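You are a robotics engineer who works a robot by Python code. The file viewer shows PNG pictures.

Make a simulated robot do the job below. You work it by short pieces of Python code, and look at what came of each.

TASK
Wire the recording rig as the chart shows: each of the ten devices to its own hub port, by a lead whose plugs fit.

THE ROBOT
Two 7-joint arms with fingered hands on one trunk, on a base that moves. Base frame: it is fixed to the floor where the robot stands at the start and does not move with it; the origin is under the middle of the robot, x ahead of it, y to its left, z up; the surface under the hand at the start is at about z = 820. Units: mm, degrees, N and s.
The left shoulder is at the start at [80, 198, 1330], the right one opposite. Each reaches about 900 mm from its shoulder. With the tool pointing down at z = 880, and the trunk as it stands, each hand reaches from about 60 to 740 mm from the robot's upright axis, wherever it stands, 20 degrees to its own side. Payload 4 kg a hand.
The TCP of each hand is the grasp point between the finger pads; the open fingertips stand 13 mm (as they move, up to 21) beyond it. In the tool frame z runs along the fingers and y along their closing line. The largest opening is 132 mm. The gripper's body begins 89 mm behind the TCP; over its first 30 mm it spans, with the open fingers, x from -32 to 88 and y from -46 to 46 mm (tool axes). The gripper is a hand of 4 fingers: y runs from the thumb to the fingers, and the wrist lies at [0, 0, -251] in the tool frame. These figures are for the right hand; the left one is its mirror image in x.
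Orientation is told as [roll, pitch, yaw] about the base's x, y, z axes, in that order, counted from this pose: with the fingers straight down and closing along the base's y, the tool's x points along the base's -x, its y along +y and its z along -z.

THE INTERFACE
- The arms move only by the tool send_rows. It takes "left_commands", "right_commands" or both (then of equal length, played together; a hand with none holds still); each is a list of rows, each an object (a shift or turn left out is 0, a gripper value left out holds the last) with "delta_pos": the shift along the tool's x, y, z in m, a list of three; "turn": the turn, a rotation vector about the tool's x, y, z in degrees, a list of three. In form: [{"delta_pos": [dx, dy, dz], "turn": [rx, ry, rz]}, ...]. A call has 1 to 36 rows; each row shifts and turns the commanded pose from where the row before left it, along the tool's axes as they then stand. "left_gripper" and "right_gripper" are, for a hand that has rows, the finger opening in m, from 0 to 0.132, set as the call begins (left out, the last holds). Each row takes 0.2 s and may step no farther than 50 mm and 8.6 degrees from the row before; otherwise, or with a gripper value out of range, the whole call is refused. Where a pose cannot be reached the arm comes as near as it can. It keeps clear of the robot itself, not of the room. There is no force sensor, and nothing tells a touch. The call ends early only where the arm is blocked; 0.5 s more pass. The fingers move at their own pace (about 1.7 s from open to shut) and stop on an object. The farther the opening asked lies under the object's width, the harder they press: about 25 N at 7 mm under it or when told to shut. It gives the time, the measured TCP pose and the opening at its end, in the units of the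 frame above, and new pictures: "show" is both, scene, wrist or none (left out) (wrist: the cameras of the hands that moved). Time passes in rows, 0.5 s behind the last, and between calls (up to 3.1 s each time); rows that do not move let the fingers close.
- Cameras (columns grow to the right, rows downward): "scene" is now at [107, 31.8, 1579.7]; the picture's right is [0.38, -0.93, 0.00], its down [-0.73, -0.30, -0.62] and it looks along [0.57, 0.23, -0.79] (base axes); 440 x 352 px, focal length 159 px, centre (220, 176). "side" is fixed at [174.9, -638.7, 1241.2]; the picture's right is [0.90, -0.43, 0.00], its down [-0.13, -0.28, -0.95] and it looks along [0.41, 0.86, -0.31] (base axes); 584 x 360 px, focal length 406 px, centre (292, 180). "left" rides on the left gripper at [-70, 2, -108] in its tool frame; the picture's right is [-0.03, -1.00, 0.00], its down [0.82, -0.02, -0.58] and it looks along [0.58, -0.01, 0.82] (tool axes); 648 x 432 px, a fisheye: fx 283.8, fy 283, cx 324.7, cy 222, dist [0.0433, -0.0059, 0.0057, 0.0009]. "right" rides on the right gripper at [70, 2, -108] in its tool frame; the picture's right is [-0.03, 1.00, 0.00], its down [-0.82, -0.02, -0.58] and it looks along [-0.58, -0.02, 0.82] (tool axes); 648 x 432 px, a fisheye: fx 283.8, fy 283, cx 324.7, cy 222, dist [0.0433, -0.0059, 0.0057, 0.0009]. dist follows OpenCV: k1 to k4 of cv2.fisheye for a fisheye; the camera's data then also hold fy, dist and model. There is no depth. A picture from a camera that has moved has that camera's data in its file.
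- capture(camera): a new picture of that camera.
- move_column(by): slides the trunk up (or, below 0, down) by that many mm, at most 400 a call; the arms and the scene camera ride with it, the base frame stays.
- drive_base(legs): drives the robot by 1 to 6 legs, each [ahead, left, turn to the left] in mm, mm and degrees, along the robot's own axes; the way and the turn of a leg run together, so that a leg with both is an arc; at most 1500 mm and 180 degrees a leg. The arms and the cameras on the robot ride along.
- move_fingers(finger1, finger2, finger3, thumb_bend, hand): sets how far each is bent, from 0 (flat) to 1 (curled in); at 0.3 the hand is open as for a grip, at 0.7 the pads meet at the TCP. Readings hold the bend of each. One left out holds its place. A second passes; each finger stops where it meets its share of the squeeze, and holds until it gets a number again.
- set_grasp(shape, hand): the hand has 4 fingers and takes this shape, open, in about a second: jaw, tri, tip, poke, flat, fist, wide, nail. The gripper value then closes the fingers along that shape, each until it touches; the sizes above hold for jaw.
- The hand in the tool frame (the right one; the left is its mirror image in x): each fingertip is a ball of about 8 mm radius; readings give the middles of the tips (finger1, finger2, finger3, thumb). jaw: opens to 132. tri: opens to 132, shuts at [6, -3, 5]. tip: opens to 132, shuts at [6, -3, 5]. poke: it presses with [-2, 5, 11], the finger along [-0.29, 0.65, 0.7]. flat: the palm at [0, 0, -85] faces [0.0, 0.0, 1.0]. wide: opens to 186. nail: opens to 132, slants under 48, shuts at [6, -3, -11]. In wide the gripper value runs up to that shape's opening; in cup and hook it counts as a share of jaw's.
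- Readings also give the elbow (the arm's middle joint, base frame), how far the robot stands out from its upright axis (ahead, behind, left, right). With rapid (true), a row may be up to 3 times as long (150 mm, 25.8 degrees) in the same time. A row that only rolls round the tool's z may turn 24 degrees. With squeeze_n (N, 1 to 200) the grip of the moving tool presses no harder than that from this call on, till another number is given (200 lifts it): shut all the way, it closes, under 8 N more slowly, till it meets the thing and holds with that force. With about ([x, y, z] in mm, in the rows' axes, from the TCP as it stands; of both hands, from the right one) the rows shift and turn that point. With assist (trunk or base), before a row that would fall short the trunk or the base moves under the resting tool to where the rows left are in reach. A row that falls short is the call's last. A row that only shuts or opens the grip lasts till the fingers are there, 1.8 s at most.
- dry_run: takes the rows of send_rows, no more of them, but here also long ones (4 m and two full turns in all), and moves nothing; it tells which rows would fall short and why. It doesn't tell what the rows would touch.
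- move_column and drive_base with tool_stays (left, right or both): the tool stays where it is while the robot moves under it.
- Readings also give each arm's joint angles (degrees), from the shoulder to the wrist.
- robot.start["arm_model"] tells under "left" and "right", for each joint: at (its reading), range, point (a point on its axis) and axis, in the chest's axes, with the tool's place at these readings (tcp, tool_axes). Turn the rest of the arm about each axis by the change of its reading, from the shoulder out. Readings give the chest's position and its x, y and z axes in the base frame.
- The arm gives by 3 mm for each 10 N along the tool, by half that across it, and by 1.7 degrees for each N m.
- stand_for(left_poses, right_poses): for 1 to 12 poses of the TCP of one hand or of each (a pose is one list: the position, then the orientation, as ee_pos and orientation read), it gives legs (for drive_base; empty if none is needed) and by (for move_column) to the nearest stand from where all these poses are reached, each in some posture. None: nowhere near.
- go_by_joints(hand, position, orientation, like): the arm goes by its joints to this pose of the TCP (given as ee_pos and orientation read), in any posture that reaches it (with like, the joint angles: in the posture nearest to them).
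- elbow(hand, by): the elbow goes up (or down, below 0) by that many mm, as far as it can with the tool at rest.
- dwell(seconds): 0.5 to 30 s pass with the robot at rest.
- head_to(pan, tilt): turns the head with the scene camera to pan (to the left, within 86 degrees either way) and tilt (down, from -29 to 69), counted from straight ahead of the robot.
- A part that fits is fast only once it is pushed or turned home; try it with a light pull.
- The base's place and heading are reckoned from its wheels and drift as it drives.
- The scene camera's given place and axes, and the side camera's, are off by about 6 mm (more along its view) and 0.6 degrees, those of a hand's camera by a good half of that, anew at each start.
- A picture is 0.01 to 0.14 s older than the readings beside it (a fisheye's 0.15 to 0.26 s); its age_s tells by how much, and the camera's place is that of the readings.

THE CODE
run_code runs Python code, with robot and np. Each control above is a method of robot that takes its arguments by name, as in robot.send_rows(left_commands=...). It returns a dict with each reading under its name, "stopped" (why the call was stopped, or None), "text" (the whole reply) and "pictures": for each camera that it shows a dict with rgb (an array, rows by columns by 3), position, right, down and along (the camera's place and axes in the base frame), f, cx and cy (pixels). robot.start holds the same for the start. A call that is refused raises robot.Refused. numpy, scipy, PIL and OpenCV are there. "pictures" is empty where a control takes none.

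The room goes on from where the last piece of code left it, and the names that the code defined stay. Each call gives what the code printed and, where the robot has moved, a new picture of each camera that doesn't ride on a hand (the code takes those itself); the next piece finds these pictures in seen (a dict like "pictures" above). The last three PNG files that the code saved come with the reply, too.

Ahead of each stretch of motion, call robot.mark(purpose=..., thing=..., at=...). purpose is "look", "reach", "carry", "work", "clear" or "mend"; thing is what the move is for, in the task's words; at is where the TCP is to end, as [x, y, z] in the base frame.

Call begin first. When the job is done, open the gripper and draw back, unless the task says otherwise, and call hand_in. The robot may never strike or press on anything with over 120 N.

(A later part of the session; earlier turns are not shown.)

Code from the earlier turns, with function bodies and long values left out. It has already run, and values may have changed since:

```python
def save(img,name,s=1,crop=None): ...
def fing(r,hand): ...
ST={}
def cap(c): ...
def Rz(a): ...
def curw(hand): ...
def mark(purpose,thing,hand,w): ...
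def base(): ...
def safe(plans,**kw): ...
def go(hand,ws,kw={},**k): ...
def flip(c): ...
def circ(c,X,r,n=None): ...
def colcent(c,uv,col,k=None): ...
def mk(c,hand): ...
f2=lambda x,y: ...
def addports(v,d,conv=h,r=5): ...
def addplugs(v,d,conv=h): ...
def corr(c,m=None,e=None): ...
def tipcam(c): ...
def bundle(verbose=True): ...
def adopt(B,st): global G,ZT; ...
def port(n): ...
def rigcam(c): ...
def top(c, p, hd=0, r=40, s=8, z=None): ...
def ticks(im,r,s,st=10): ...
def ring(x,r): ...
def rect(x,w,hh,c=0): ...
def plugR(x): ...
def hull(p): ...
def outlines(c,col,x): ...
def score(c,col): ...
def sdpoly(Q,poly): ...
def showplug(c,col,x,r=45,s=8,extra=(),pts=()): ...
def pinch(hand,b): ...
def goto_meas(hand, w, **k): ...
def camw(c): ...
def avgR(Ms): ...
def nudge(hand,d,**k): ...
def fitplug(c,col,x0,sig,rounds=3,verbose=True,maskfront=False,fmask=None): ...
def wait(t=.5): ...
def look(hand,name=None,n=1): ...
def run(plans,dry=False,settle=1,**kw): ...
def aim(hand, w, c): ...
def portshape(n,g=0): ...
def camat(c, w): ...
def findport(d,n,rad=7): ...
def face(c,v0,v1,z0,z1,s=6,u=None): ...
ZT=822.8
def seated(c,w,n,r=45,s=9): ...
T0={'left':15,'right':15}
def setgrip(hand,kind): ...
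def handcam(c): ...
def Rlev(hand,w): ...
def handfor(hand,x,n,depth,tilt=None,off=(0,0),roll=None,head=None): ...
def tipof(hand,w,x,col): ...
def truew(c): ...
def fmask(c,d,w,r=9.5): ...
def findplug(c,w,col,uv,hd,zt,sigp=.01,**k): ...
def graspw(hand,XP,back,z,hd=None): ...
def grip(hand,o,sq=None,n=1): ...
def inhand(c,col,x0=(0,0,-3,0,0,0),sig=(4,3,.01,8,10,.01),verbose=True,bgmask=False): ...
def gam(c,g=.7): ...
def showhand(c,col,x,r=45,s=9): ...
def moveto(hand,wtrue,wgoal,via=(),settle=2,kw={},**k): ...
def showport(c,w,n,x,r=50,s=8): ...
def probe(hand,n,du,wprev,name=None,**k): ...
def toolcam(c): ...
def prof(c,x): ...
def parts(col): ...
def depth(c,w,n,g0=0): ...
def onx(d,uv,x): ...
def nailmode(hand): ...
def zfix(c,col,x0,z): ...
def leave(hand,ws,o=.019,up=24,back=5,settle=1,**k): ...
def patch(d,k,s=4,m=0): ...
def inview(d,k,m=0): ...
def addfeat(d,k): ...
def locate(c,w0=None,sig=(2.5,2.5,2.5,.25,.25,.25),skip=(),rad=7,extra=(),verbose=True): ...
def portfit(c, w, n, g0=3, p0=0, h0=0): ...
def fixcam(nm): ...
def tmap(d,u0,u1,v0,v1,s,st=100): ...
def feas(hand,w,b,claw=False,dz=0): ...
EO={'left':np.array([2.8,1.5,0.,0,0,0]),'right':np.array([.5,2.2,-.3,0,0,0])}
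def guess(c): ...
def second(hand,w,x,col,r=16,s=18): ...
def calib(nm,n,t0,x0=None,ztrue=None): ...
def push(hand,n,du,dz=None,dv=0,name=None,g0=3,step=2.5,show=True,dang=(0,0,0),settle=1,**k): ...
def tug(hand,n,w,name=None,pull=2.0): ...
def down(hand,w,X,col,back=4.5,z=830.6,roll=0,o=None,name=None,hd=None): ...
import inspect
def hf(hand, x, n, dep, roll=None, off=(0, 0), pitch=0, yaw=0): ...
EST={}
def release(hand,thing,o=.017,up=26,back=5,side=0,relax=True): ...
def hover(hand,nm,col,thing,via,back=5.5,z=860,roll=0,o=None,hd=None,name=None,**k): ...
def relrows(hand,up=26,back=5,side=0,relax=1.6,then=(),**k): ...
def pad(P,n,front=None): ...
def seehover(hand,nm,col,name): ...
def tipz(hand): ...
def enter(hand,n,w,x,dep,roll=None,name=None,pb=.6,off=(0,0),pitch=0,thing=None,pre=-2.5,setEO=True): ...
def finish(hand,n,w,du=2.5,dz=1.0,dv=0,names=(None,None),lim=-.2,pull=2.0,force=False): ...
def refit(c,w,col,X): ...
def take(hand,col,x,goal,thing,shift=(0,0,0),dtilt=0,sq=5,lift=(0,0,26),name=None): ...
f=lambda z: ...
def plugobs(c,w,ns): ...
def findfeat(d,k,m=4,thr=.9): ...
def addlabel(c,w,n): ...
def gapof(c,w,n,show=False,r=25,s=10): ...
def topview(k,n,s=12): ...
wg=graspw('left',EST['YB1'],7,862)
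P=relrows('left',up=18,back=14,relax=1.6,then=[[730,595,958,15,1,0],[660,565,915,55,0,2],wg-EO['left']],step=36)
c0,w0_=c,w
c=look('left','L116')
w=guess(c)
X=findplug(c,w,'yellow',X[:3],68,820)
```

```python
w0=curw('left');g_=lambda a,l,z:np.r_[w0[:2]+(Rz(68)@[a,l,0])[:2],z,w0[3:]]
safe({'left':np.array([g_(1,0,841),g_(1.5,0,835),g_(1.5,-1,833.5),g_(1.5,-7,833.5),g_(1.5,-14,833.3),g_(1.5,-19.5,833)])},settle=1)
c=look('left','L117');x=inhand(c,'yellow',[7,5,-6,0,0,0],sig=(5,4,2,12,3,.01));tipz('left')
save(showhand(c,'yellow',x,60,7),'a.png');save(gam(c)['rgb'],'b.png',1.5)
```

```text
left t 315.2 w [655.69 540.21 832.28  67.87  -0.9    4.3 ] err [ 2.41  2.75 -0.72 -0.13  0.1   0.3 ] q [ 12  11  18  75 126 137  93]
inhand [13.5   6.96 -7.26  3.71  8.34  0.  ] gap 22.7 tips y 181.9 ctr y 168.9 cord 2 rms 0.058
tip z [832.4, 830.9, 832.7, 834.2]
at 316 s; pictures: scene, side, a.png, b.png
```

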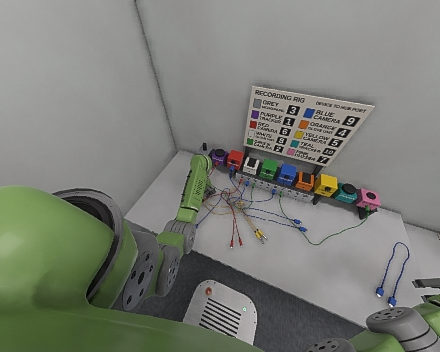

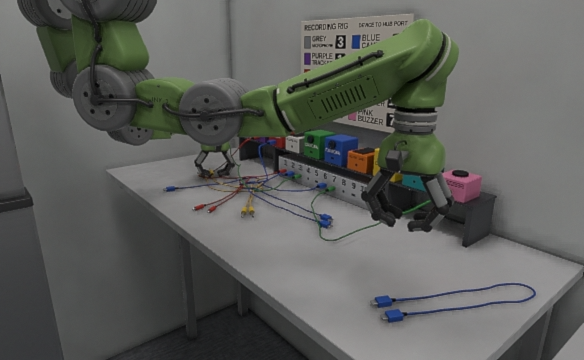

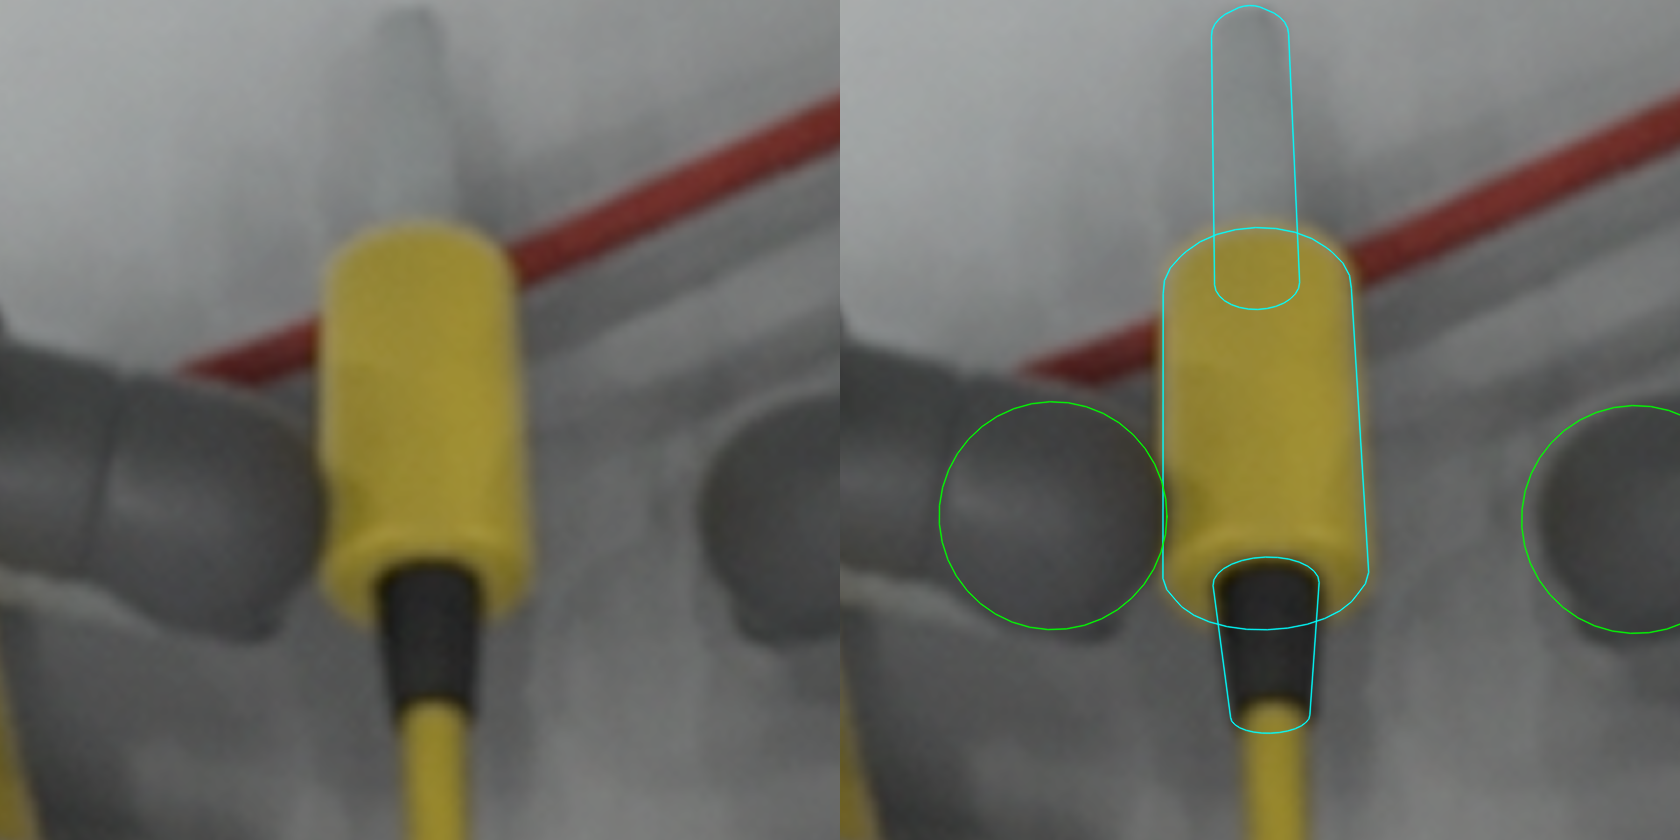

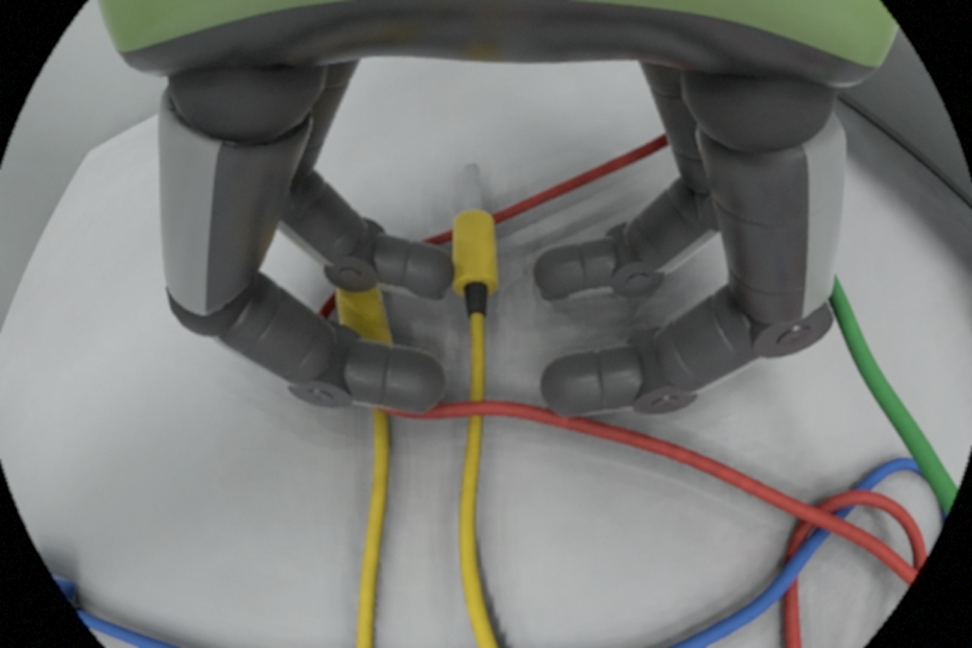

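```python
w0=curw('left');g_=lambda a,l,z,t=-1,r=4,h=68:np.r_[w0[:2]+(Rz(68)@[a,l,0])[:2],z,h,t,r]
T0['left']=5
safe({'left':np.array([g_(4,.8,833),g_(7,-2,833),g_(7,-8,833),g_(7,-12,833,1,3,69),g_(6.5,-8.5,832,3,2,70),g_(6.5,-7,829.3,5,1,70)])},settle=1)
c=look('left','L118');x=inhand(c,'yellow',[7,2,-3,0,6,0],sig=(5,4,2,12,4,.01));tipz('left')
save(showhand(c,'yellow',x,60,7),'a.png');save(gam(c)['rgb'],'b.png',1.5)
```

```text
left t 318.9 w [666.4  542.31 833.52  69.78   5.     1.59] err [ 4.19  1.44  4.22 -0.22  0.    0.59] q [ 10  10  16  79 128 130 102]
inhand [13.38  7.15 -4.85  7.21 10.9  -0.  ] gap 22.1 tips y 180.9 ctr y 168.5 cord -0 rms 0.063
tip z [830.0, 833.0, 833.9, 831.4]
at 319 s; pictures: scene, side, a.png, b.png
```

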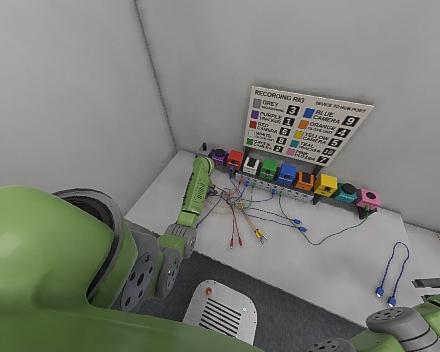

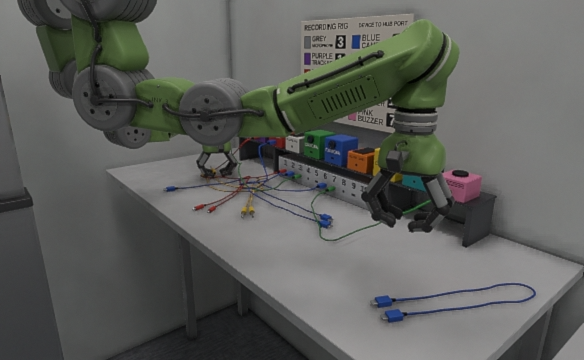

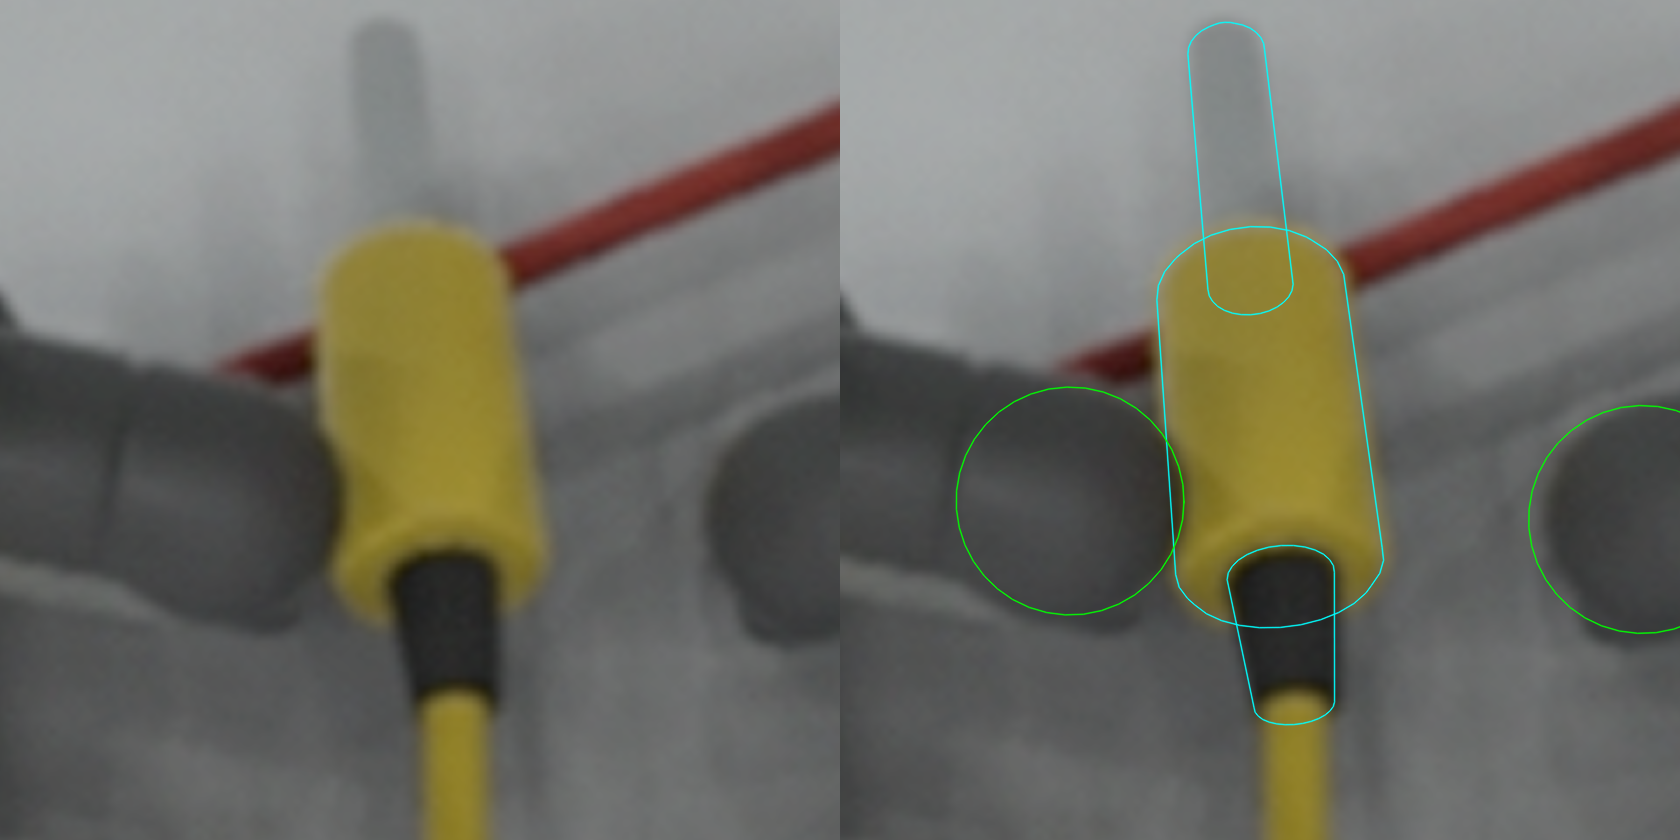

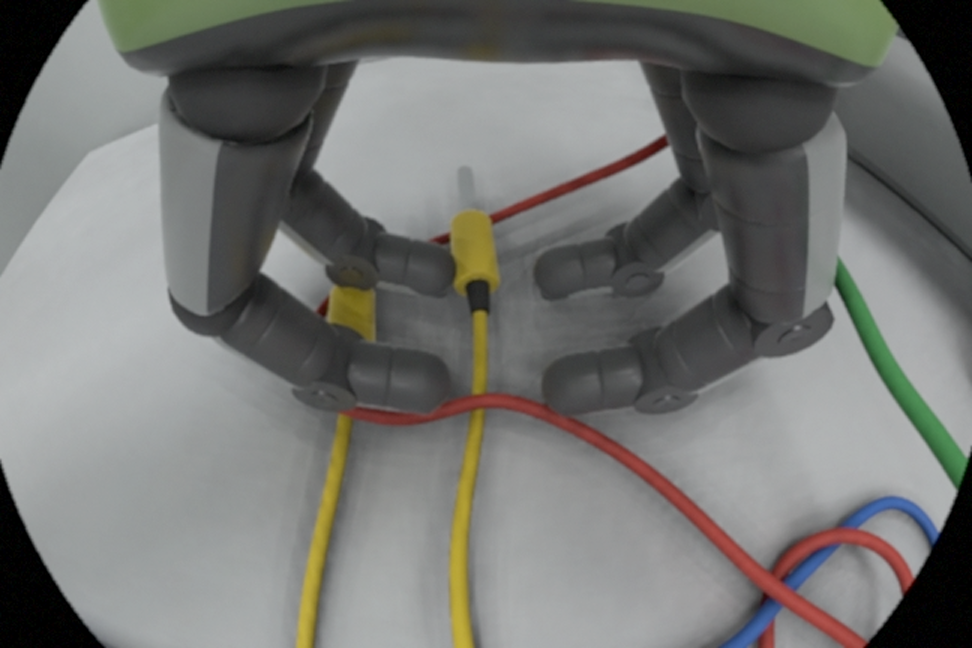

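```python
mark('mend','yellow lead plug for the white glove unit','left',[665,552,830,70,0,6])
w0=curw('left');g_=lambda a,l,z,t=0,r=6,h=70:np.r_[w0[:2]+(Rz(70)@[a,l,0])[:2],z,h,t,r]
T0['left']=0
safe({'left':np.array([g_(0,0,837,3,3),g_(0,0,843,1,5),g_(6,2,844),g_(9,3,843)])},settle=1)
c=look('left','L119');x=inhand(c,'yellow',[5,3,-14,6,10,0],sig=(5,4,2,12,4,.01));tipz('left')
save(showhand(c,'yellow',x,60,7),'a.png');save(gam(c)['rgb'],'b.png',1.5)
```

```text
left t 320.4 w [662.74 551.82 841.23  69.8   -0.3    6.5 ] err [ 0.27  1.47 -1.77 -0.2  -0.3   0.5 ] q [ 12  14  18  71 123 140  93]
inhand [  4.63  -1.89 -13.43 -13.18   6.63  -0.  ] gap 22.0 tips y 181.1 ctr y 191.3 cord -0 rms 0.056
tip z [839.0, 839.2, 843.3, 843.8]
at 320 s; pictures: scene, side, a.png, b.png
```

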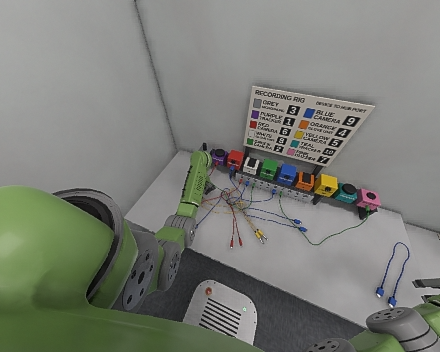

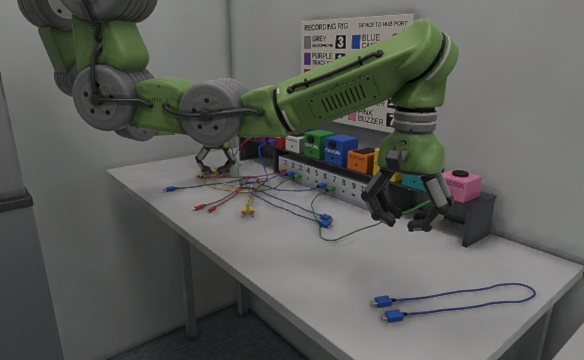

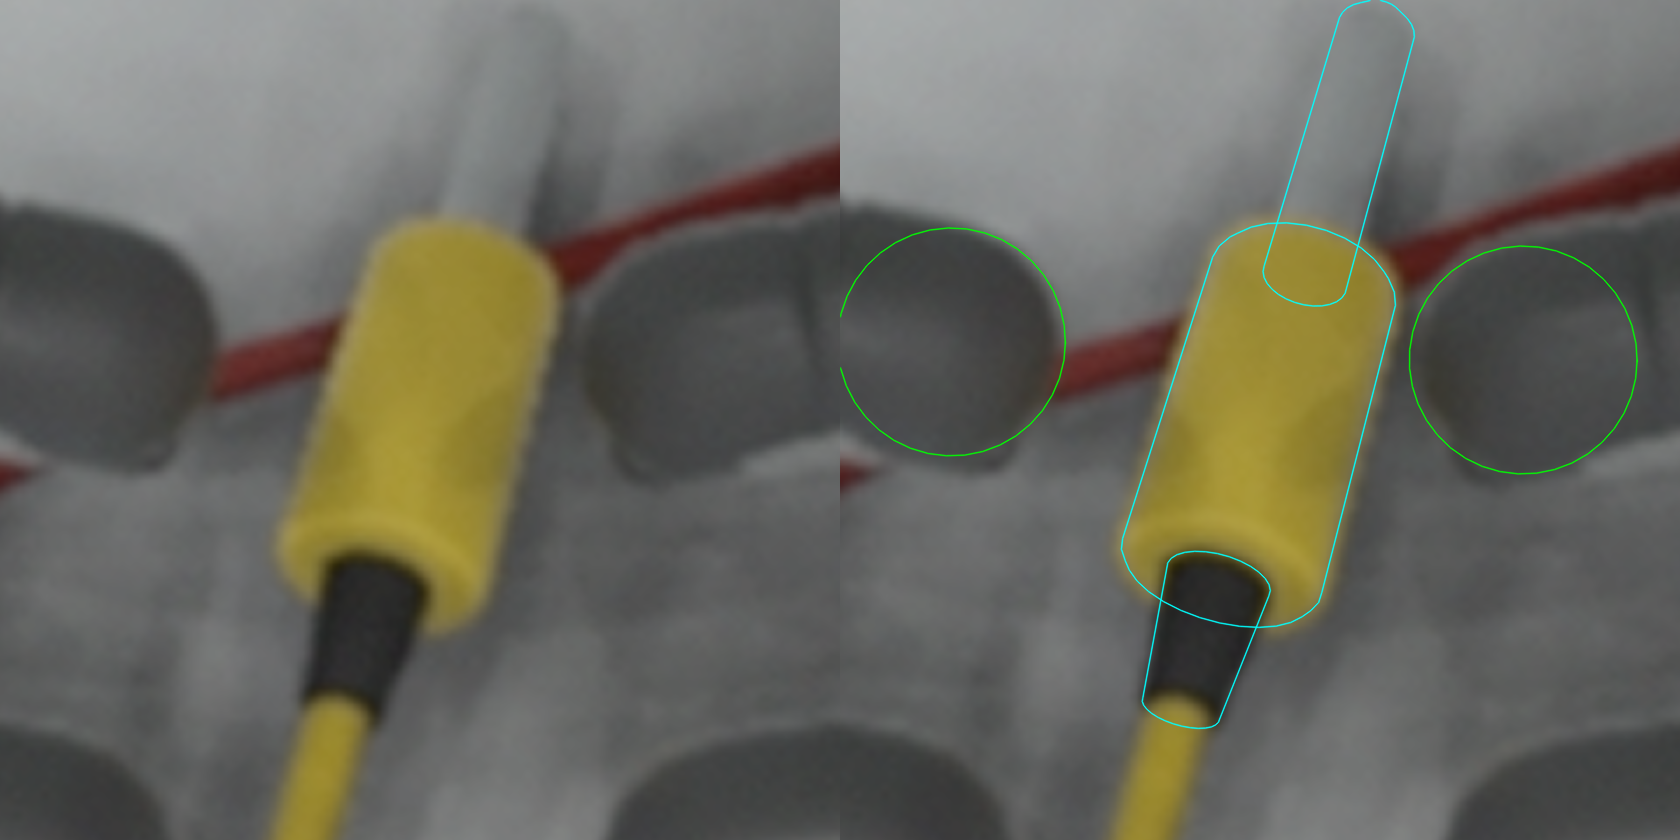

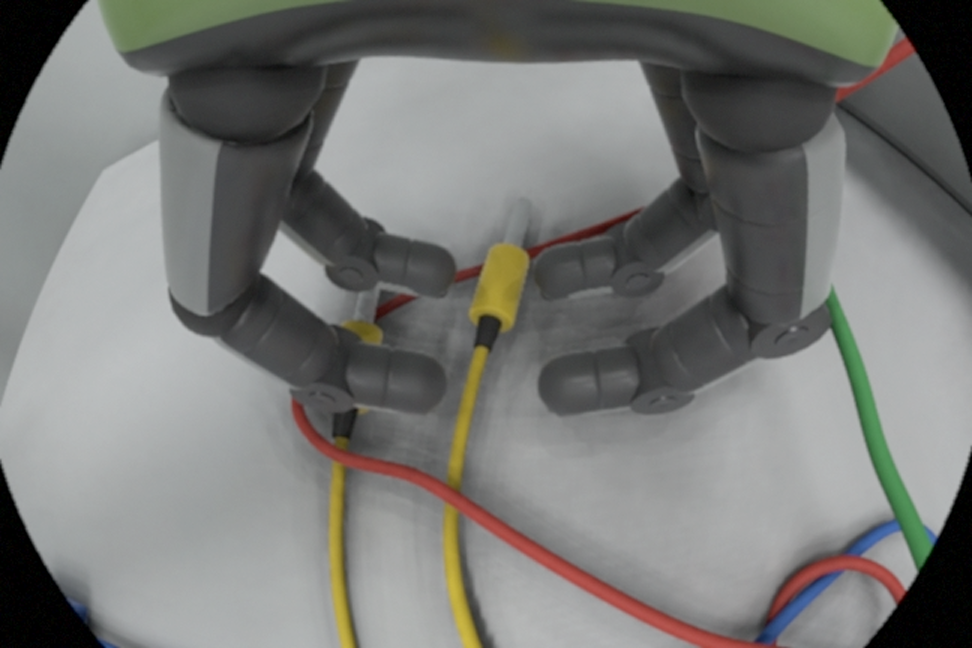

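```python
w0=curw('left');g_=lambda a,l,z,t=-1,r=6,h=66:np.r_[w0[:2]+(Rz(70)@[a,l,0])[:2],z,h,t,r]
T0['left']=-1
safe({'left':np.array([g_(-1.5,.3,839,0,6,68),g_(-1.5,.6,833),g_(-1.5,.6,829.6)])},settle=0);tipz('left')
c=look('left','L120');x=inhand(c,'yellow',[6,0,-2.5,-9,7,0],sig=(5,4,2,12,4,.01));a=showhand(c,'yellow',x,60,6)
if abs(x[1])<3.5 and 2<x[0]<9.5 and x[2]>-4.5:
    safe({'left':np.array([curw('left')])},settle=1,squeeze_n=22,left_gripper=0);fing(ST,'left');tipz('left')
    c=look('left','L121');x=inhand(c,'yellow',x,sig=(4,3,3,8,5,.01));a=np.vstack([a,showhand(c,'yellow',x,60,6)])
save(a,'a.png');save(gam(c)['rgb'],'b.png',1.5)
```

```text
left t 321.4 w [665.19 548.29 830.42  66.09  -1.31   6.3 ] err [ 3.79 -0.86  0.82  0.09 -0.31  0.3 ] q [ 12  15  16  70 126 137  91]
tip z [828.9, 828.4, 832.4, 833.7]
inhand [ 5.96  2.19 -2.76 -9.67  5.76 -0.  ] gap 21.9 tips y 180.9 ctr y 174.4 cord -2 rms 0.062
left t 323.6 w [665.18 549.1  828.59  66.22  -1.11   6.  ] err [ 3.79 -0.05 -1.01  0.22 -0.11 -0.  ] q [ 12  14  16  71 126 136  92]
left nail 2.5 [0.76, 0.74, 0.73, 0.61] [[-17.7, 4.7, -10.3], [18.1, 11.2, -12.6], [18.2, -11.3, -12.2], [-17.7, -7.6, -11.3]] None
tip z [828.1, 829.0, 831.0, 830.4]
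inhand [ 5.95  0.17 -0.88 -1.27 10.71 -0.  ] gap 10.6 tips y 175.8 ctr y 171.8 cord -5 rms 0.063
at 324 s; pictures: scene, side, a.png, b.png
```

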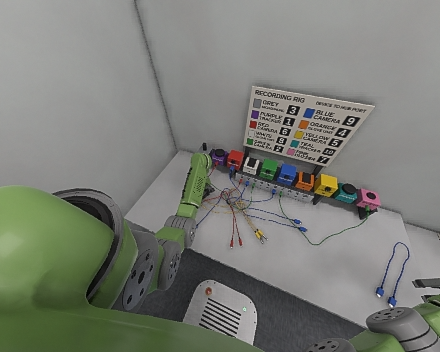

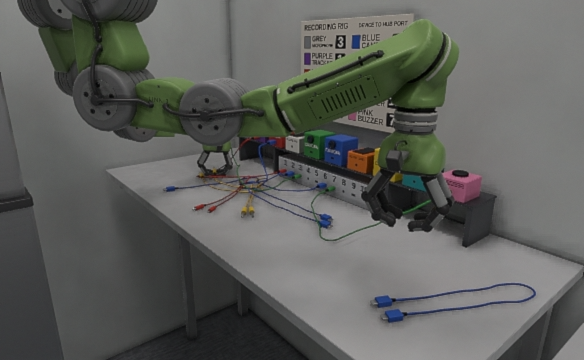

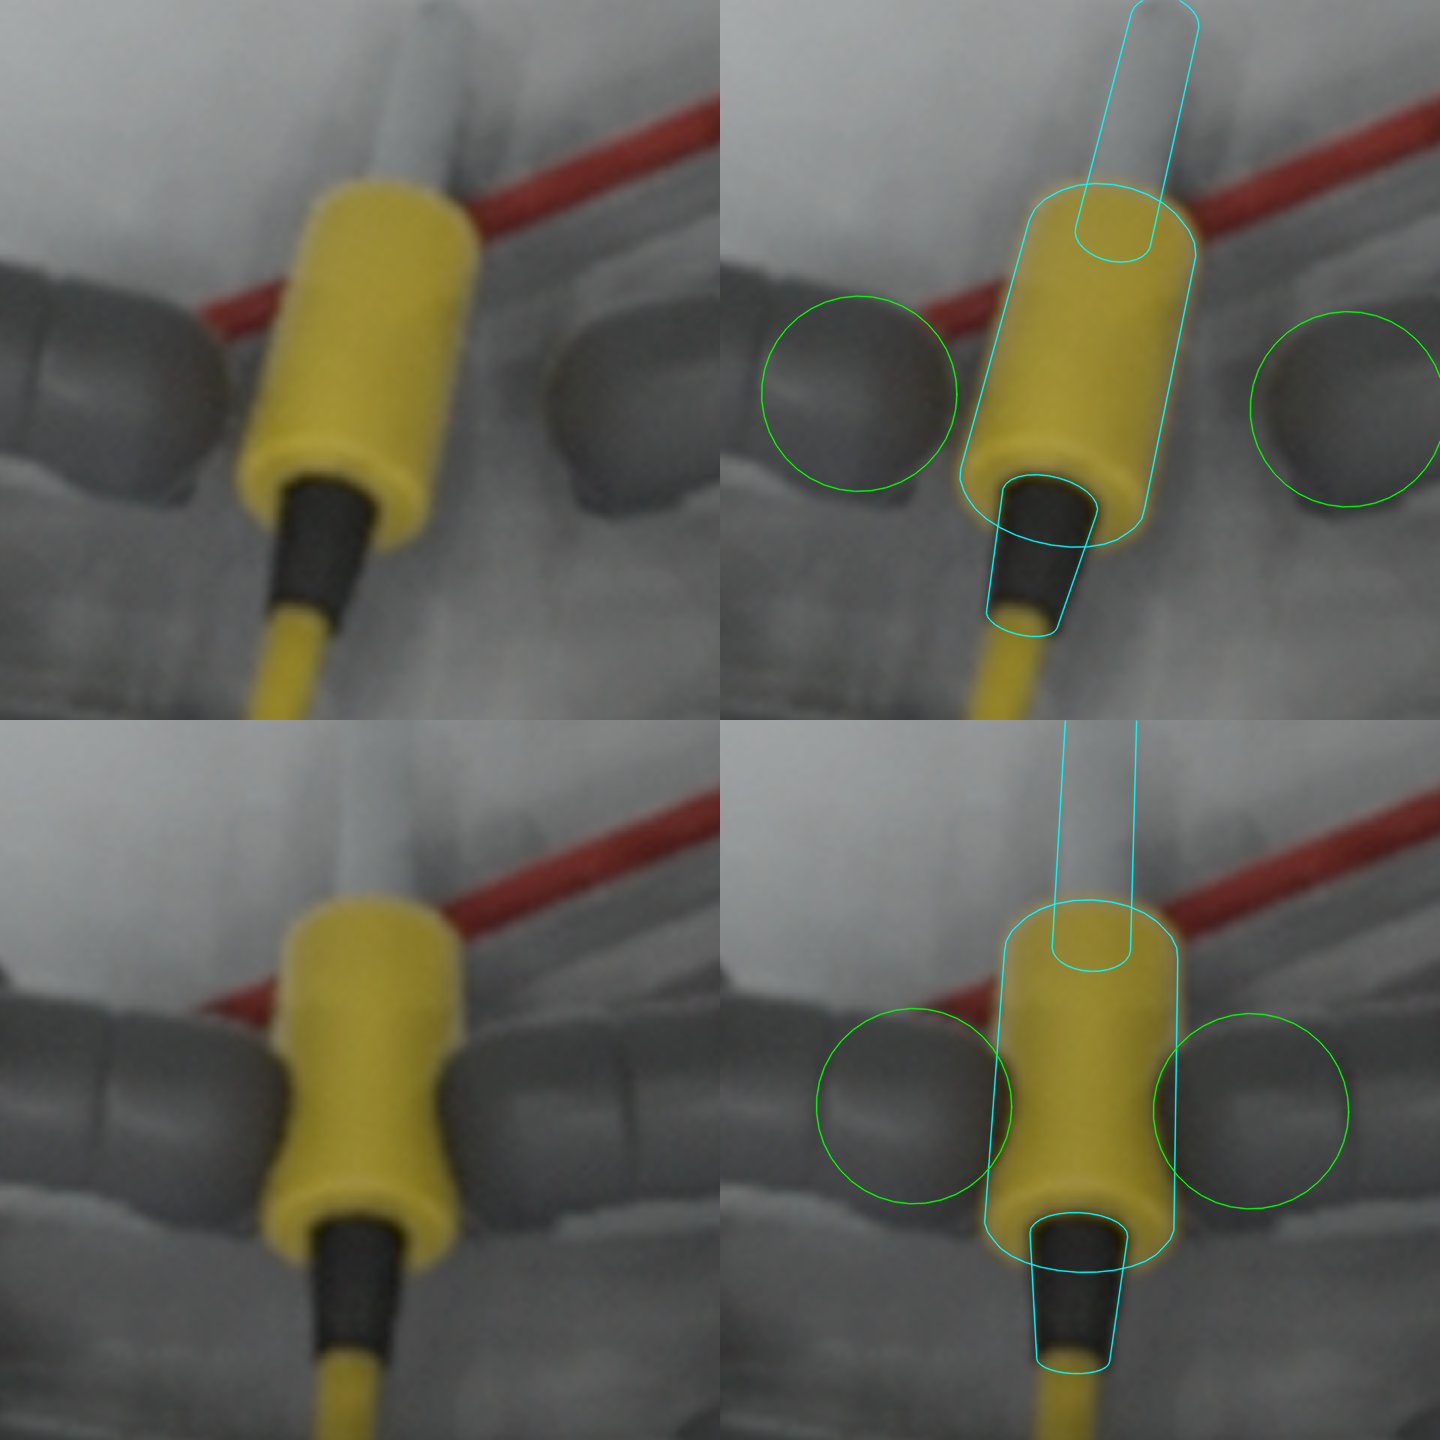

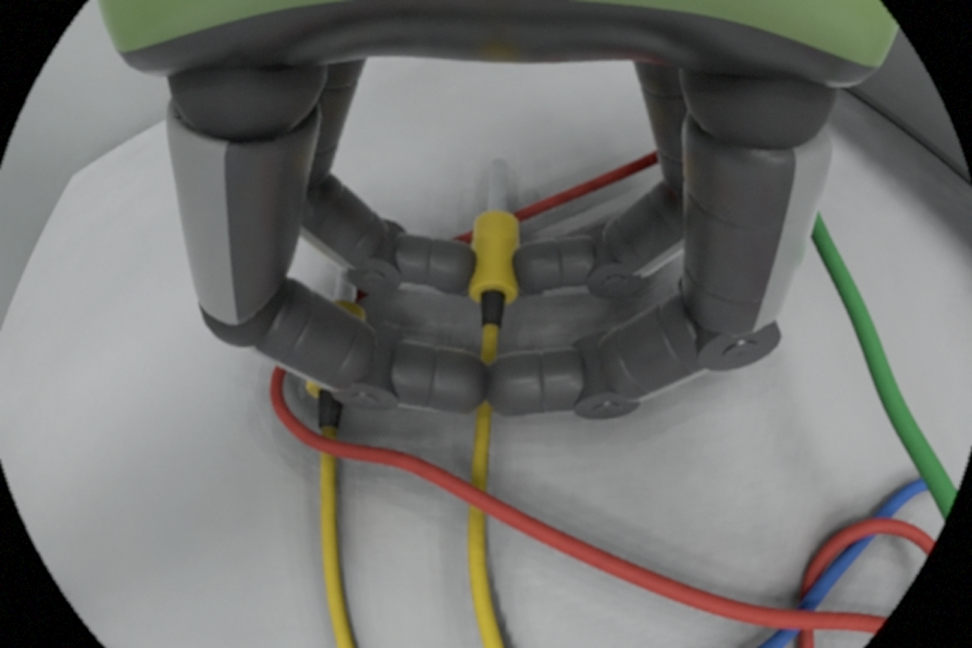

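```python
mark('carry','yellow lead plug to the white glove unit','left',handfor('left',x,'white',-8))
go('left',[curw('left')+[0,0,30,0,0,0]],step=9,kw=dict(settle=0))
c=look('left','L122');x=inhand(c,'yellow',x,sig=(4,3,3,8,8,.01));fing(ST,'left')
if abs(x[2])<4.5 and c['gap']>7:
    wg=hf('left',x,'white',-12,roll=0);print(wg,feas('left',wg,base()[0]));EO['left'][:3]=[4,2,-1]
    go('left',[[665,520,915,52,-2,4],[680,430,958,25,-6,1],[715,345,955,4,wg[4],0],wg-EO['left']],step=32,kw=dict(settle=2,left_gripper=0,squeeze_n=200));fing(ST,'left')
    c=look('left','L123');w=locate(c,guess(c))
    x=inhand(c,'yellow',x,sig=(4,3,3,8,8,.01));print(tipof('left',w,x,'yellow')-port('white'))
    save(showport(c,w,'white',x,70,6),'a.png')
save(gam(c)['rgb'],'b.png',1.5)
sc=fixcam('scene');save(tmap(sc,380,860,-380,680,1.4),'c.png')
```

```text
left t 324.9 w [663.56 550.09 857.12  66.33  -1.01   6.1 ] err [ 2.16  0.95 -2.48  0.33 -0.01  0.1 ] q [ 12  13  22  71 120 145  85]
inhand [ 6.35  0.13 -1.22 -1.38  8.06 -0.  ] gap 10.1 tips y 175.1 ctr y 171.6 cord -10 rms 0.119
left nail 1.6 [0.76, 0.74, 0.73, 0.61] [[-17.7, 4.7, -10.3], [18.1, 11.2, -12.6], [18.2, -11.3, -12.2], [-17.6, -8.5, -10.1]] None
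[769.61 326.57 941.11   1.36  -9.06   0.  ] (np.float64(591.0822452897594), np.float64(-9.93614569149391), np.float64(60.29869896481275))
left t 327.9 w [767.22 324.51 942.88   1.44  -9.5    0.  ] err [ 1.6  -0.06  0.77  0.07 -0.44  0.  ] q [-11  36  26  41 123 147  43]
left nail 0.1 [0.77, 0.74, 0.74, 0.86] [[-17.8, 2.0, -11.0], [18.1, 11.2, -12.6], [18.2, -11.3, -12.2], [-18.3, -5.3, -11.3]] None
loc [770.29 325.69 940.91   0.97  -9.74  -0.  ] +- [0.42 0.17 0.45] vs read [-0.38 -0.82 -0.31] h8:0.1 h9:0.1 h10:0.0 blue:0.2 white:0.0 d7:0.4 d8:0.2 d9:0.3
inhand [ 8.37  0.02 -3.42 -1.74 12.   -0.  ] gap 9.7 tips y 175.3 ctr y 171.6 cord -1 rms 0.056
[-9.74 -1.52 -0.43]
at 328 s; pictures: scene, side, a.png, b.png, c.png
```

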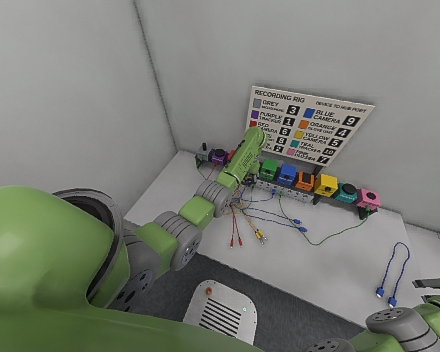

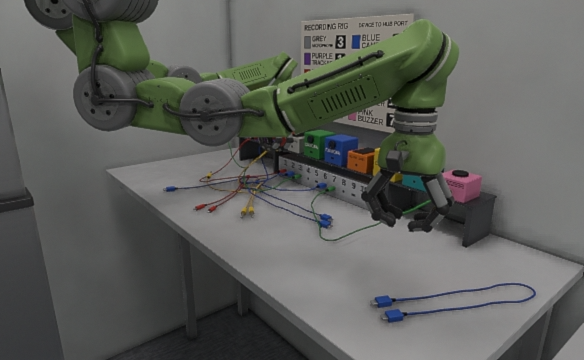

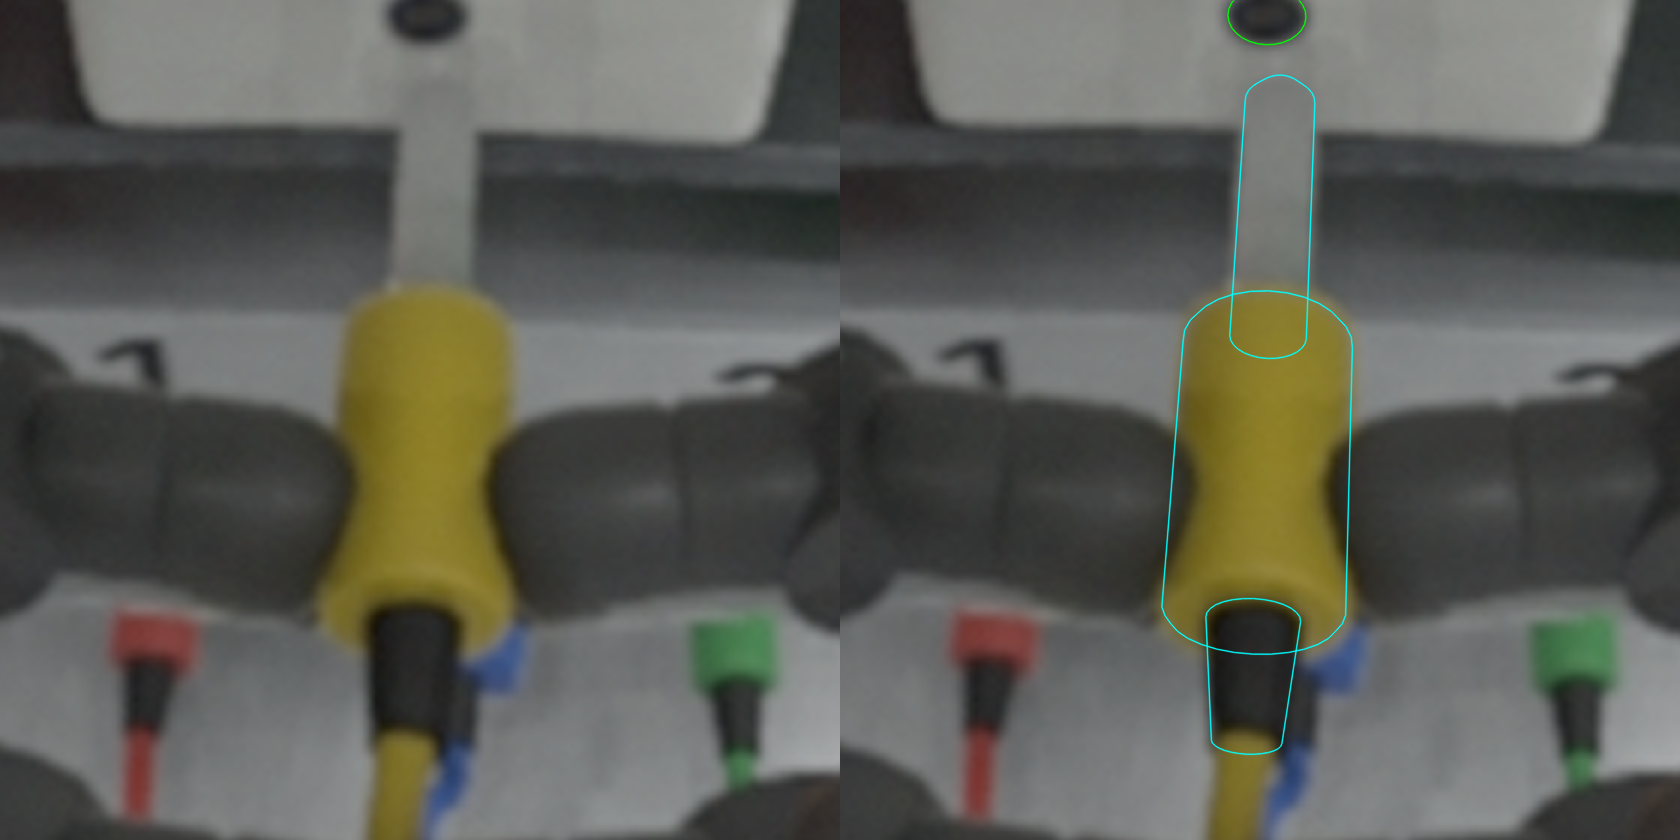

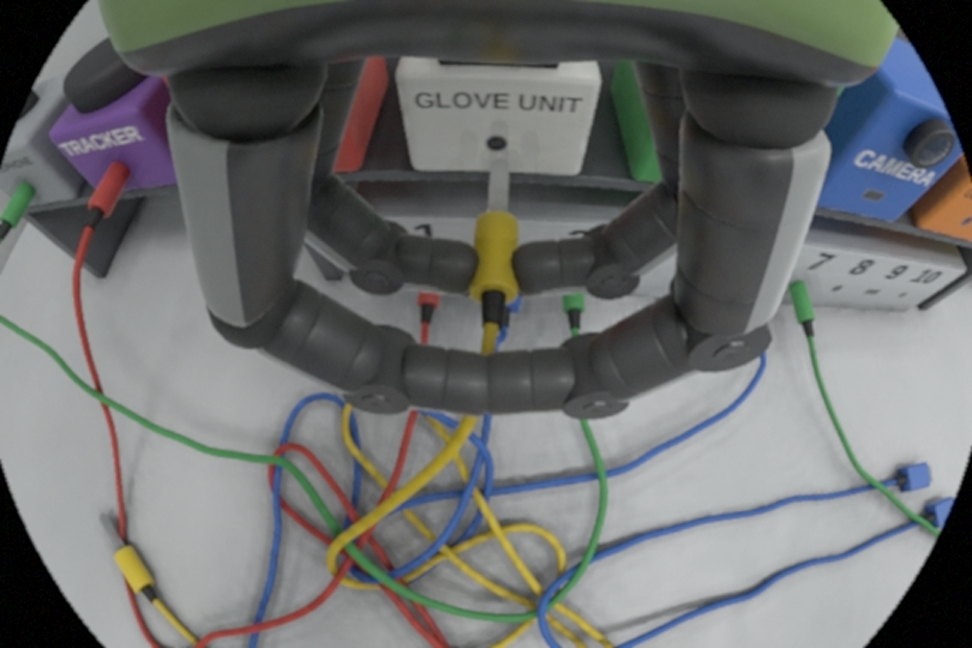

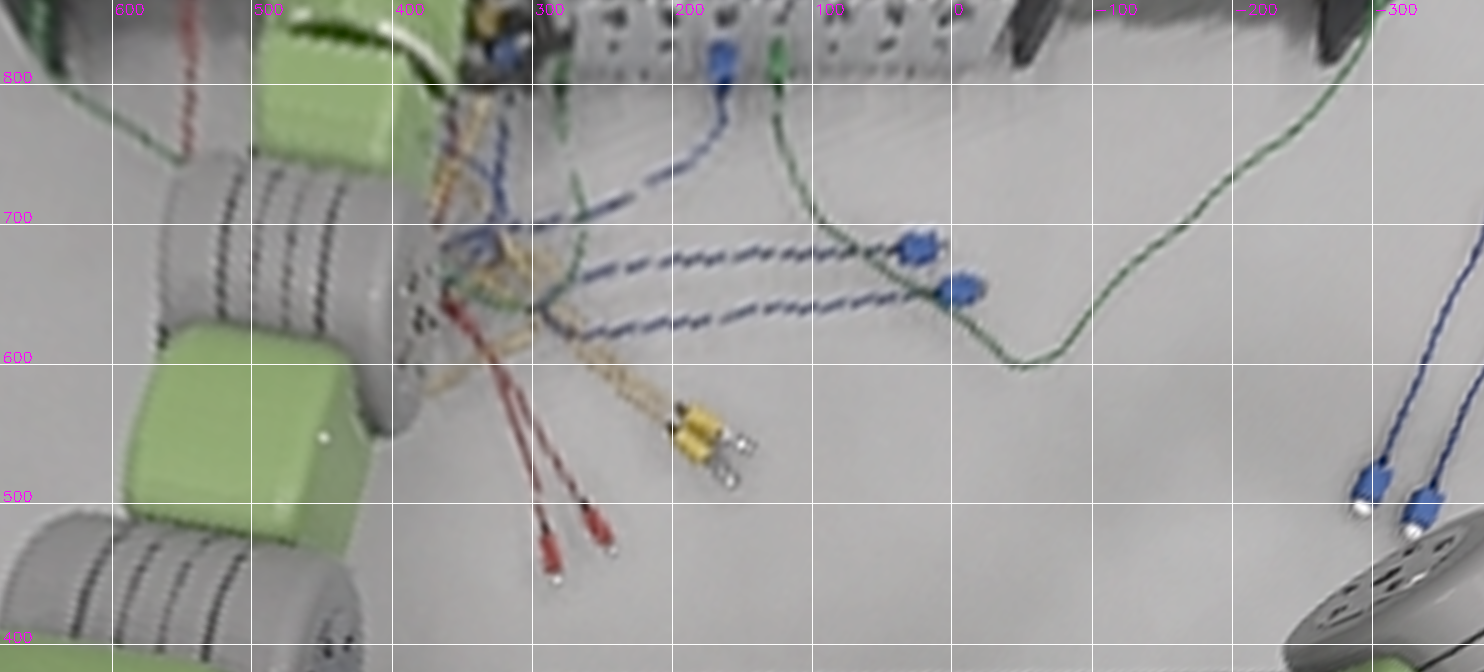

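```python
addlabel(c,w,'white')
x=np.array([7.3,.1,-2.3,-1.7,11.5,0])
c,w,X,x2=enter('left','white',w,x,10,roll=0,name='L124',pb=0,pitch=1,thing='yellow lead plug into the white glove unit');save(showport(c,w,'white',x2,70,6),'a.png')
```

```text
EO [ 4.68  1.12 -1.2 ]
left t 329.9 w [789.26 325.63 940.76   1.92 -11.     0.1 ] err [ 2.96  0.21 -2.33 -0.14 -0.18  0.1 ] q [-10  47  16  36 128 140  48]
white gap 19.4 off [ 0.02 -0.05] yaw,pitch,roll [-0.6 -0.3 -0. ]
w [790.86 327.1  940.62   1.59 -10.96   0.02] goal [790.97 326.54 941.89   1.67 -11.5    0.  ] give [-0.12  0.56 -1.27]
inhand [ 7.82 -0.09 -2.82 -2.28 12.46 -0.  ] gap 9.8 tips y 175.7 ctr y 171.6 cord 1 rms 0.054
tip [10.31 -0.08 -0.73]
at 330 s; pictures: scene, side, a.png
```

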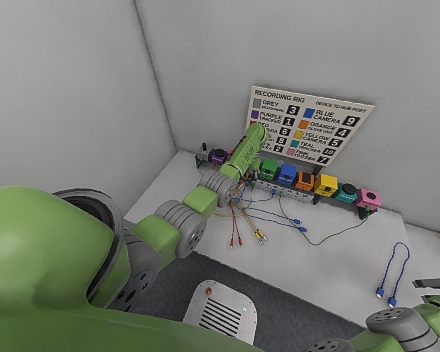

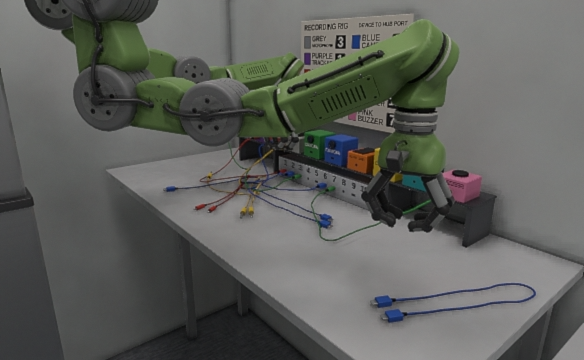

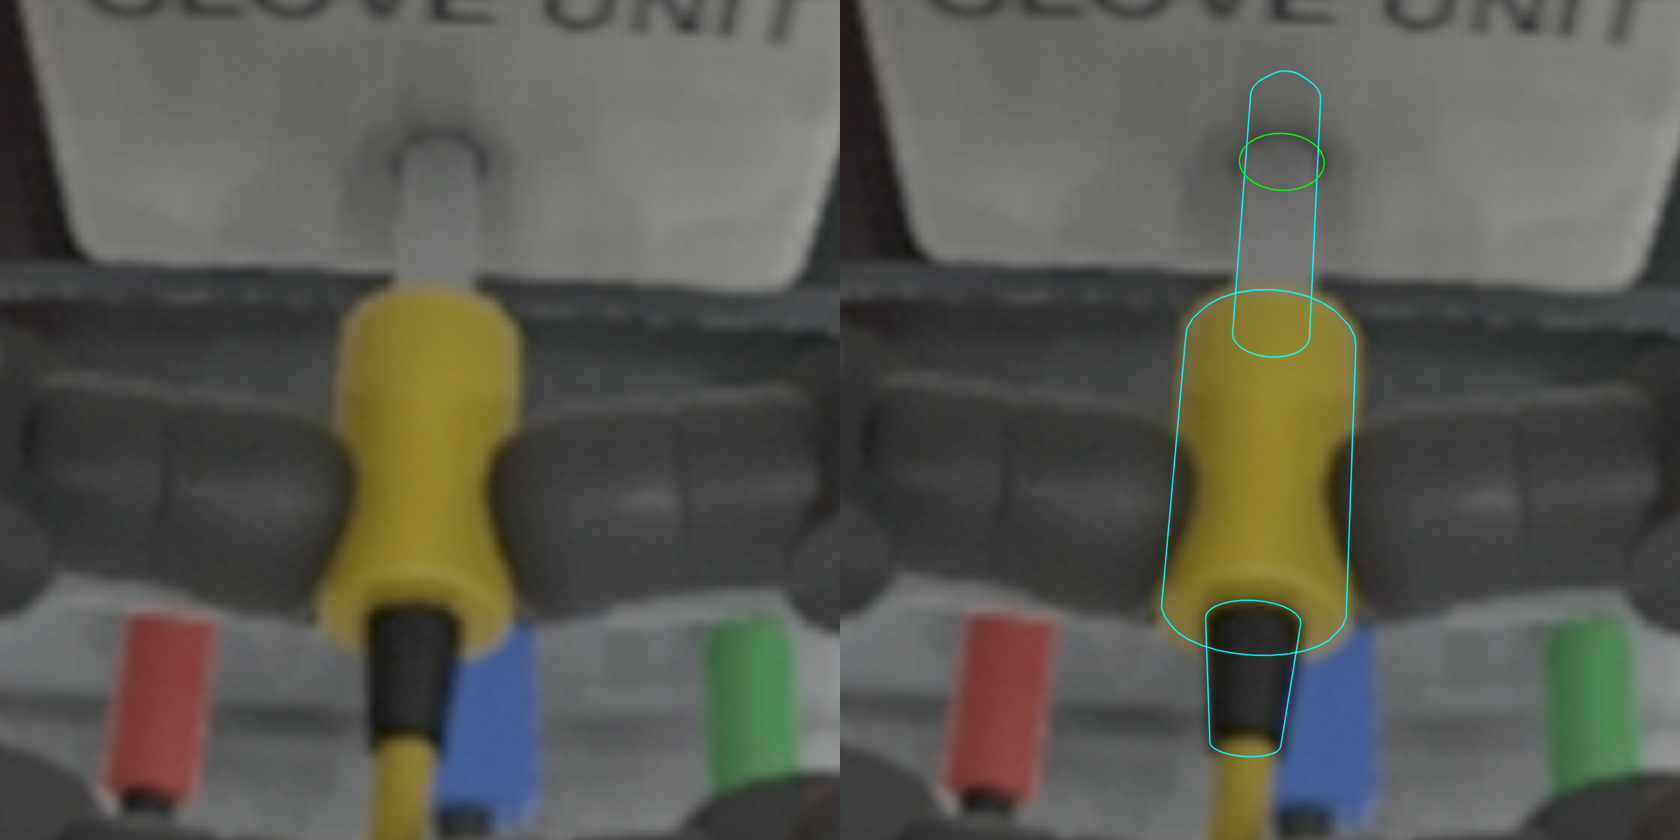

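```python
c,w,X=push('left','white',14,dz=1.2,name='L125',g0=6,dang=(0,5,0),step=3)
```

```text
left t 331.5 w [799.24 324.6  940.96   1.95  -6.3   -0.1 ] err [-1.05 -0.82 -3.33 -0.11 -0.48 -0.1 ] q [-10  45  15  41 130 136  51]
white gap 10.8 off [-0.08 -0.03] yaw,pitch,roll [-0.9 -0.1 -0. ]
w [800.81 327.03 939.96   1.83  -6.59   0.1 ] give [-4.2  0.5 -3.1] ['h8', 'h9', 'h10', 'blue', 'd6', 'd7', 'd8', 'd9', 'twhiteL', 'twhiteR'] [ 10.7 -10.5]
at 332 s; pictures: scene, side, a.png
```

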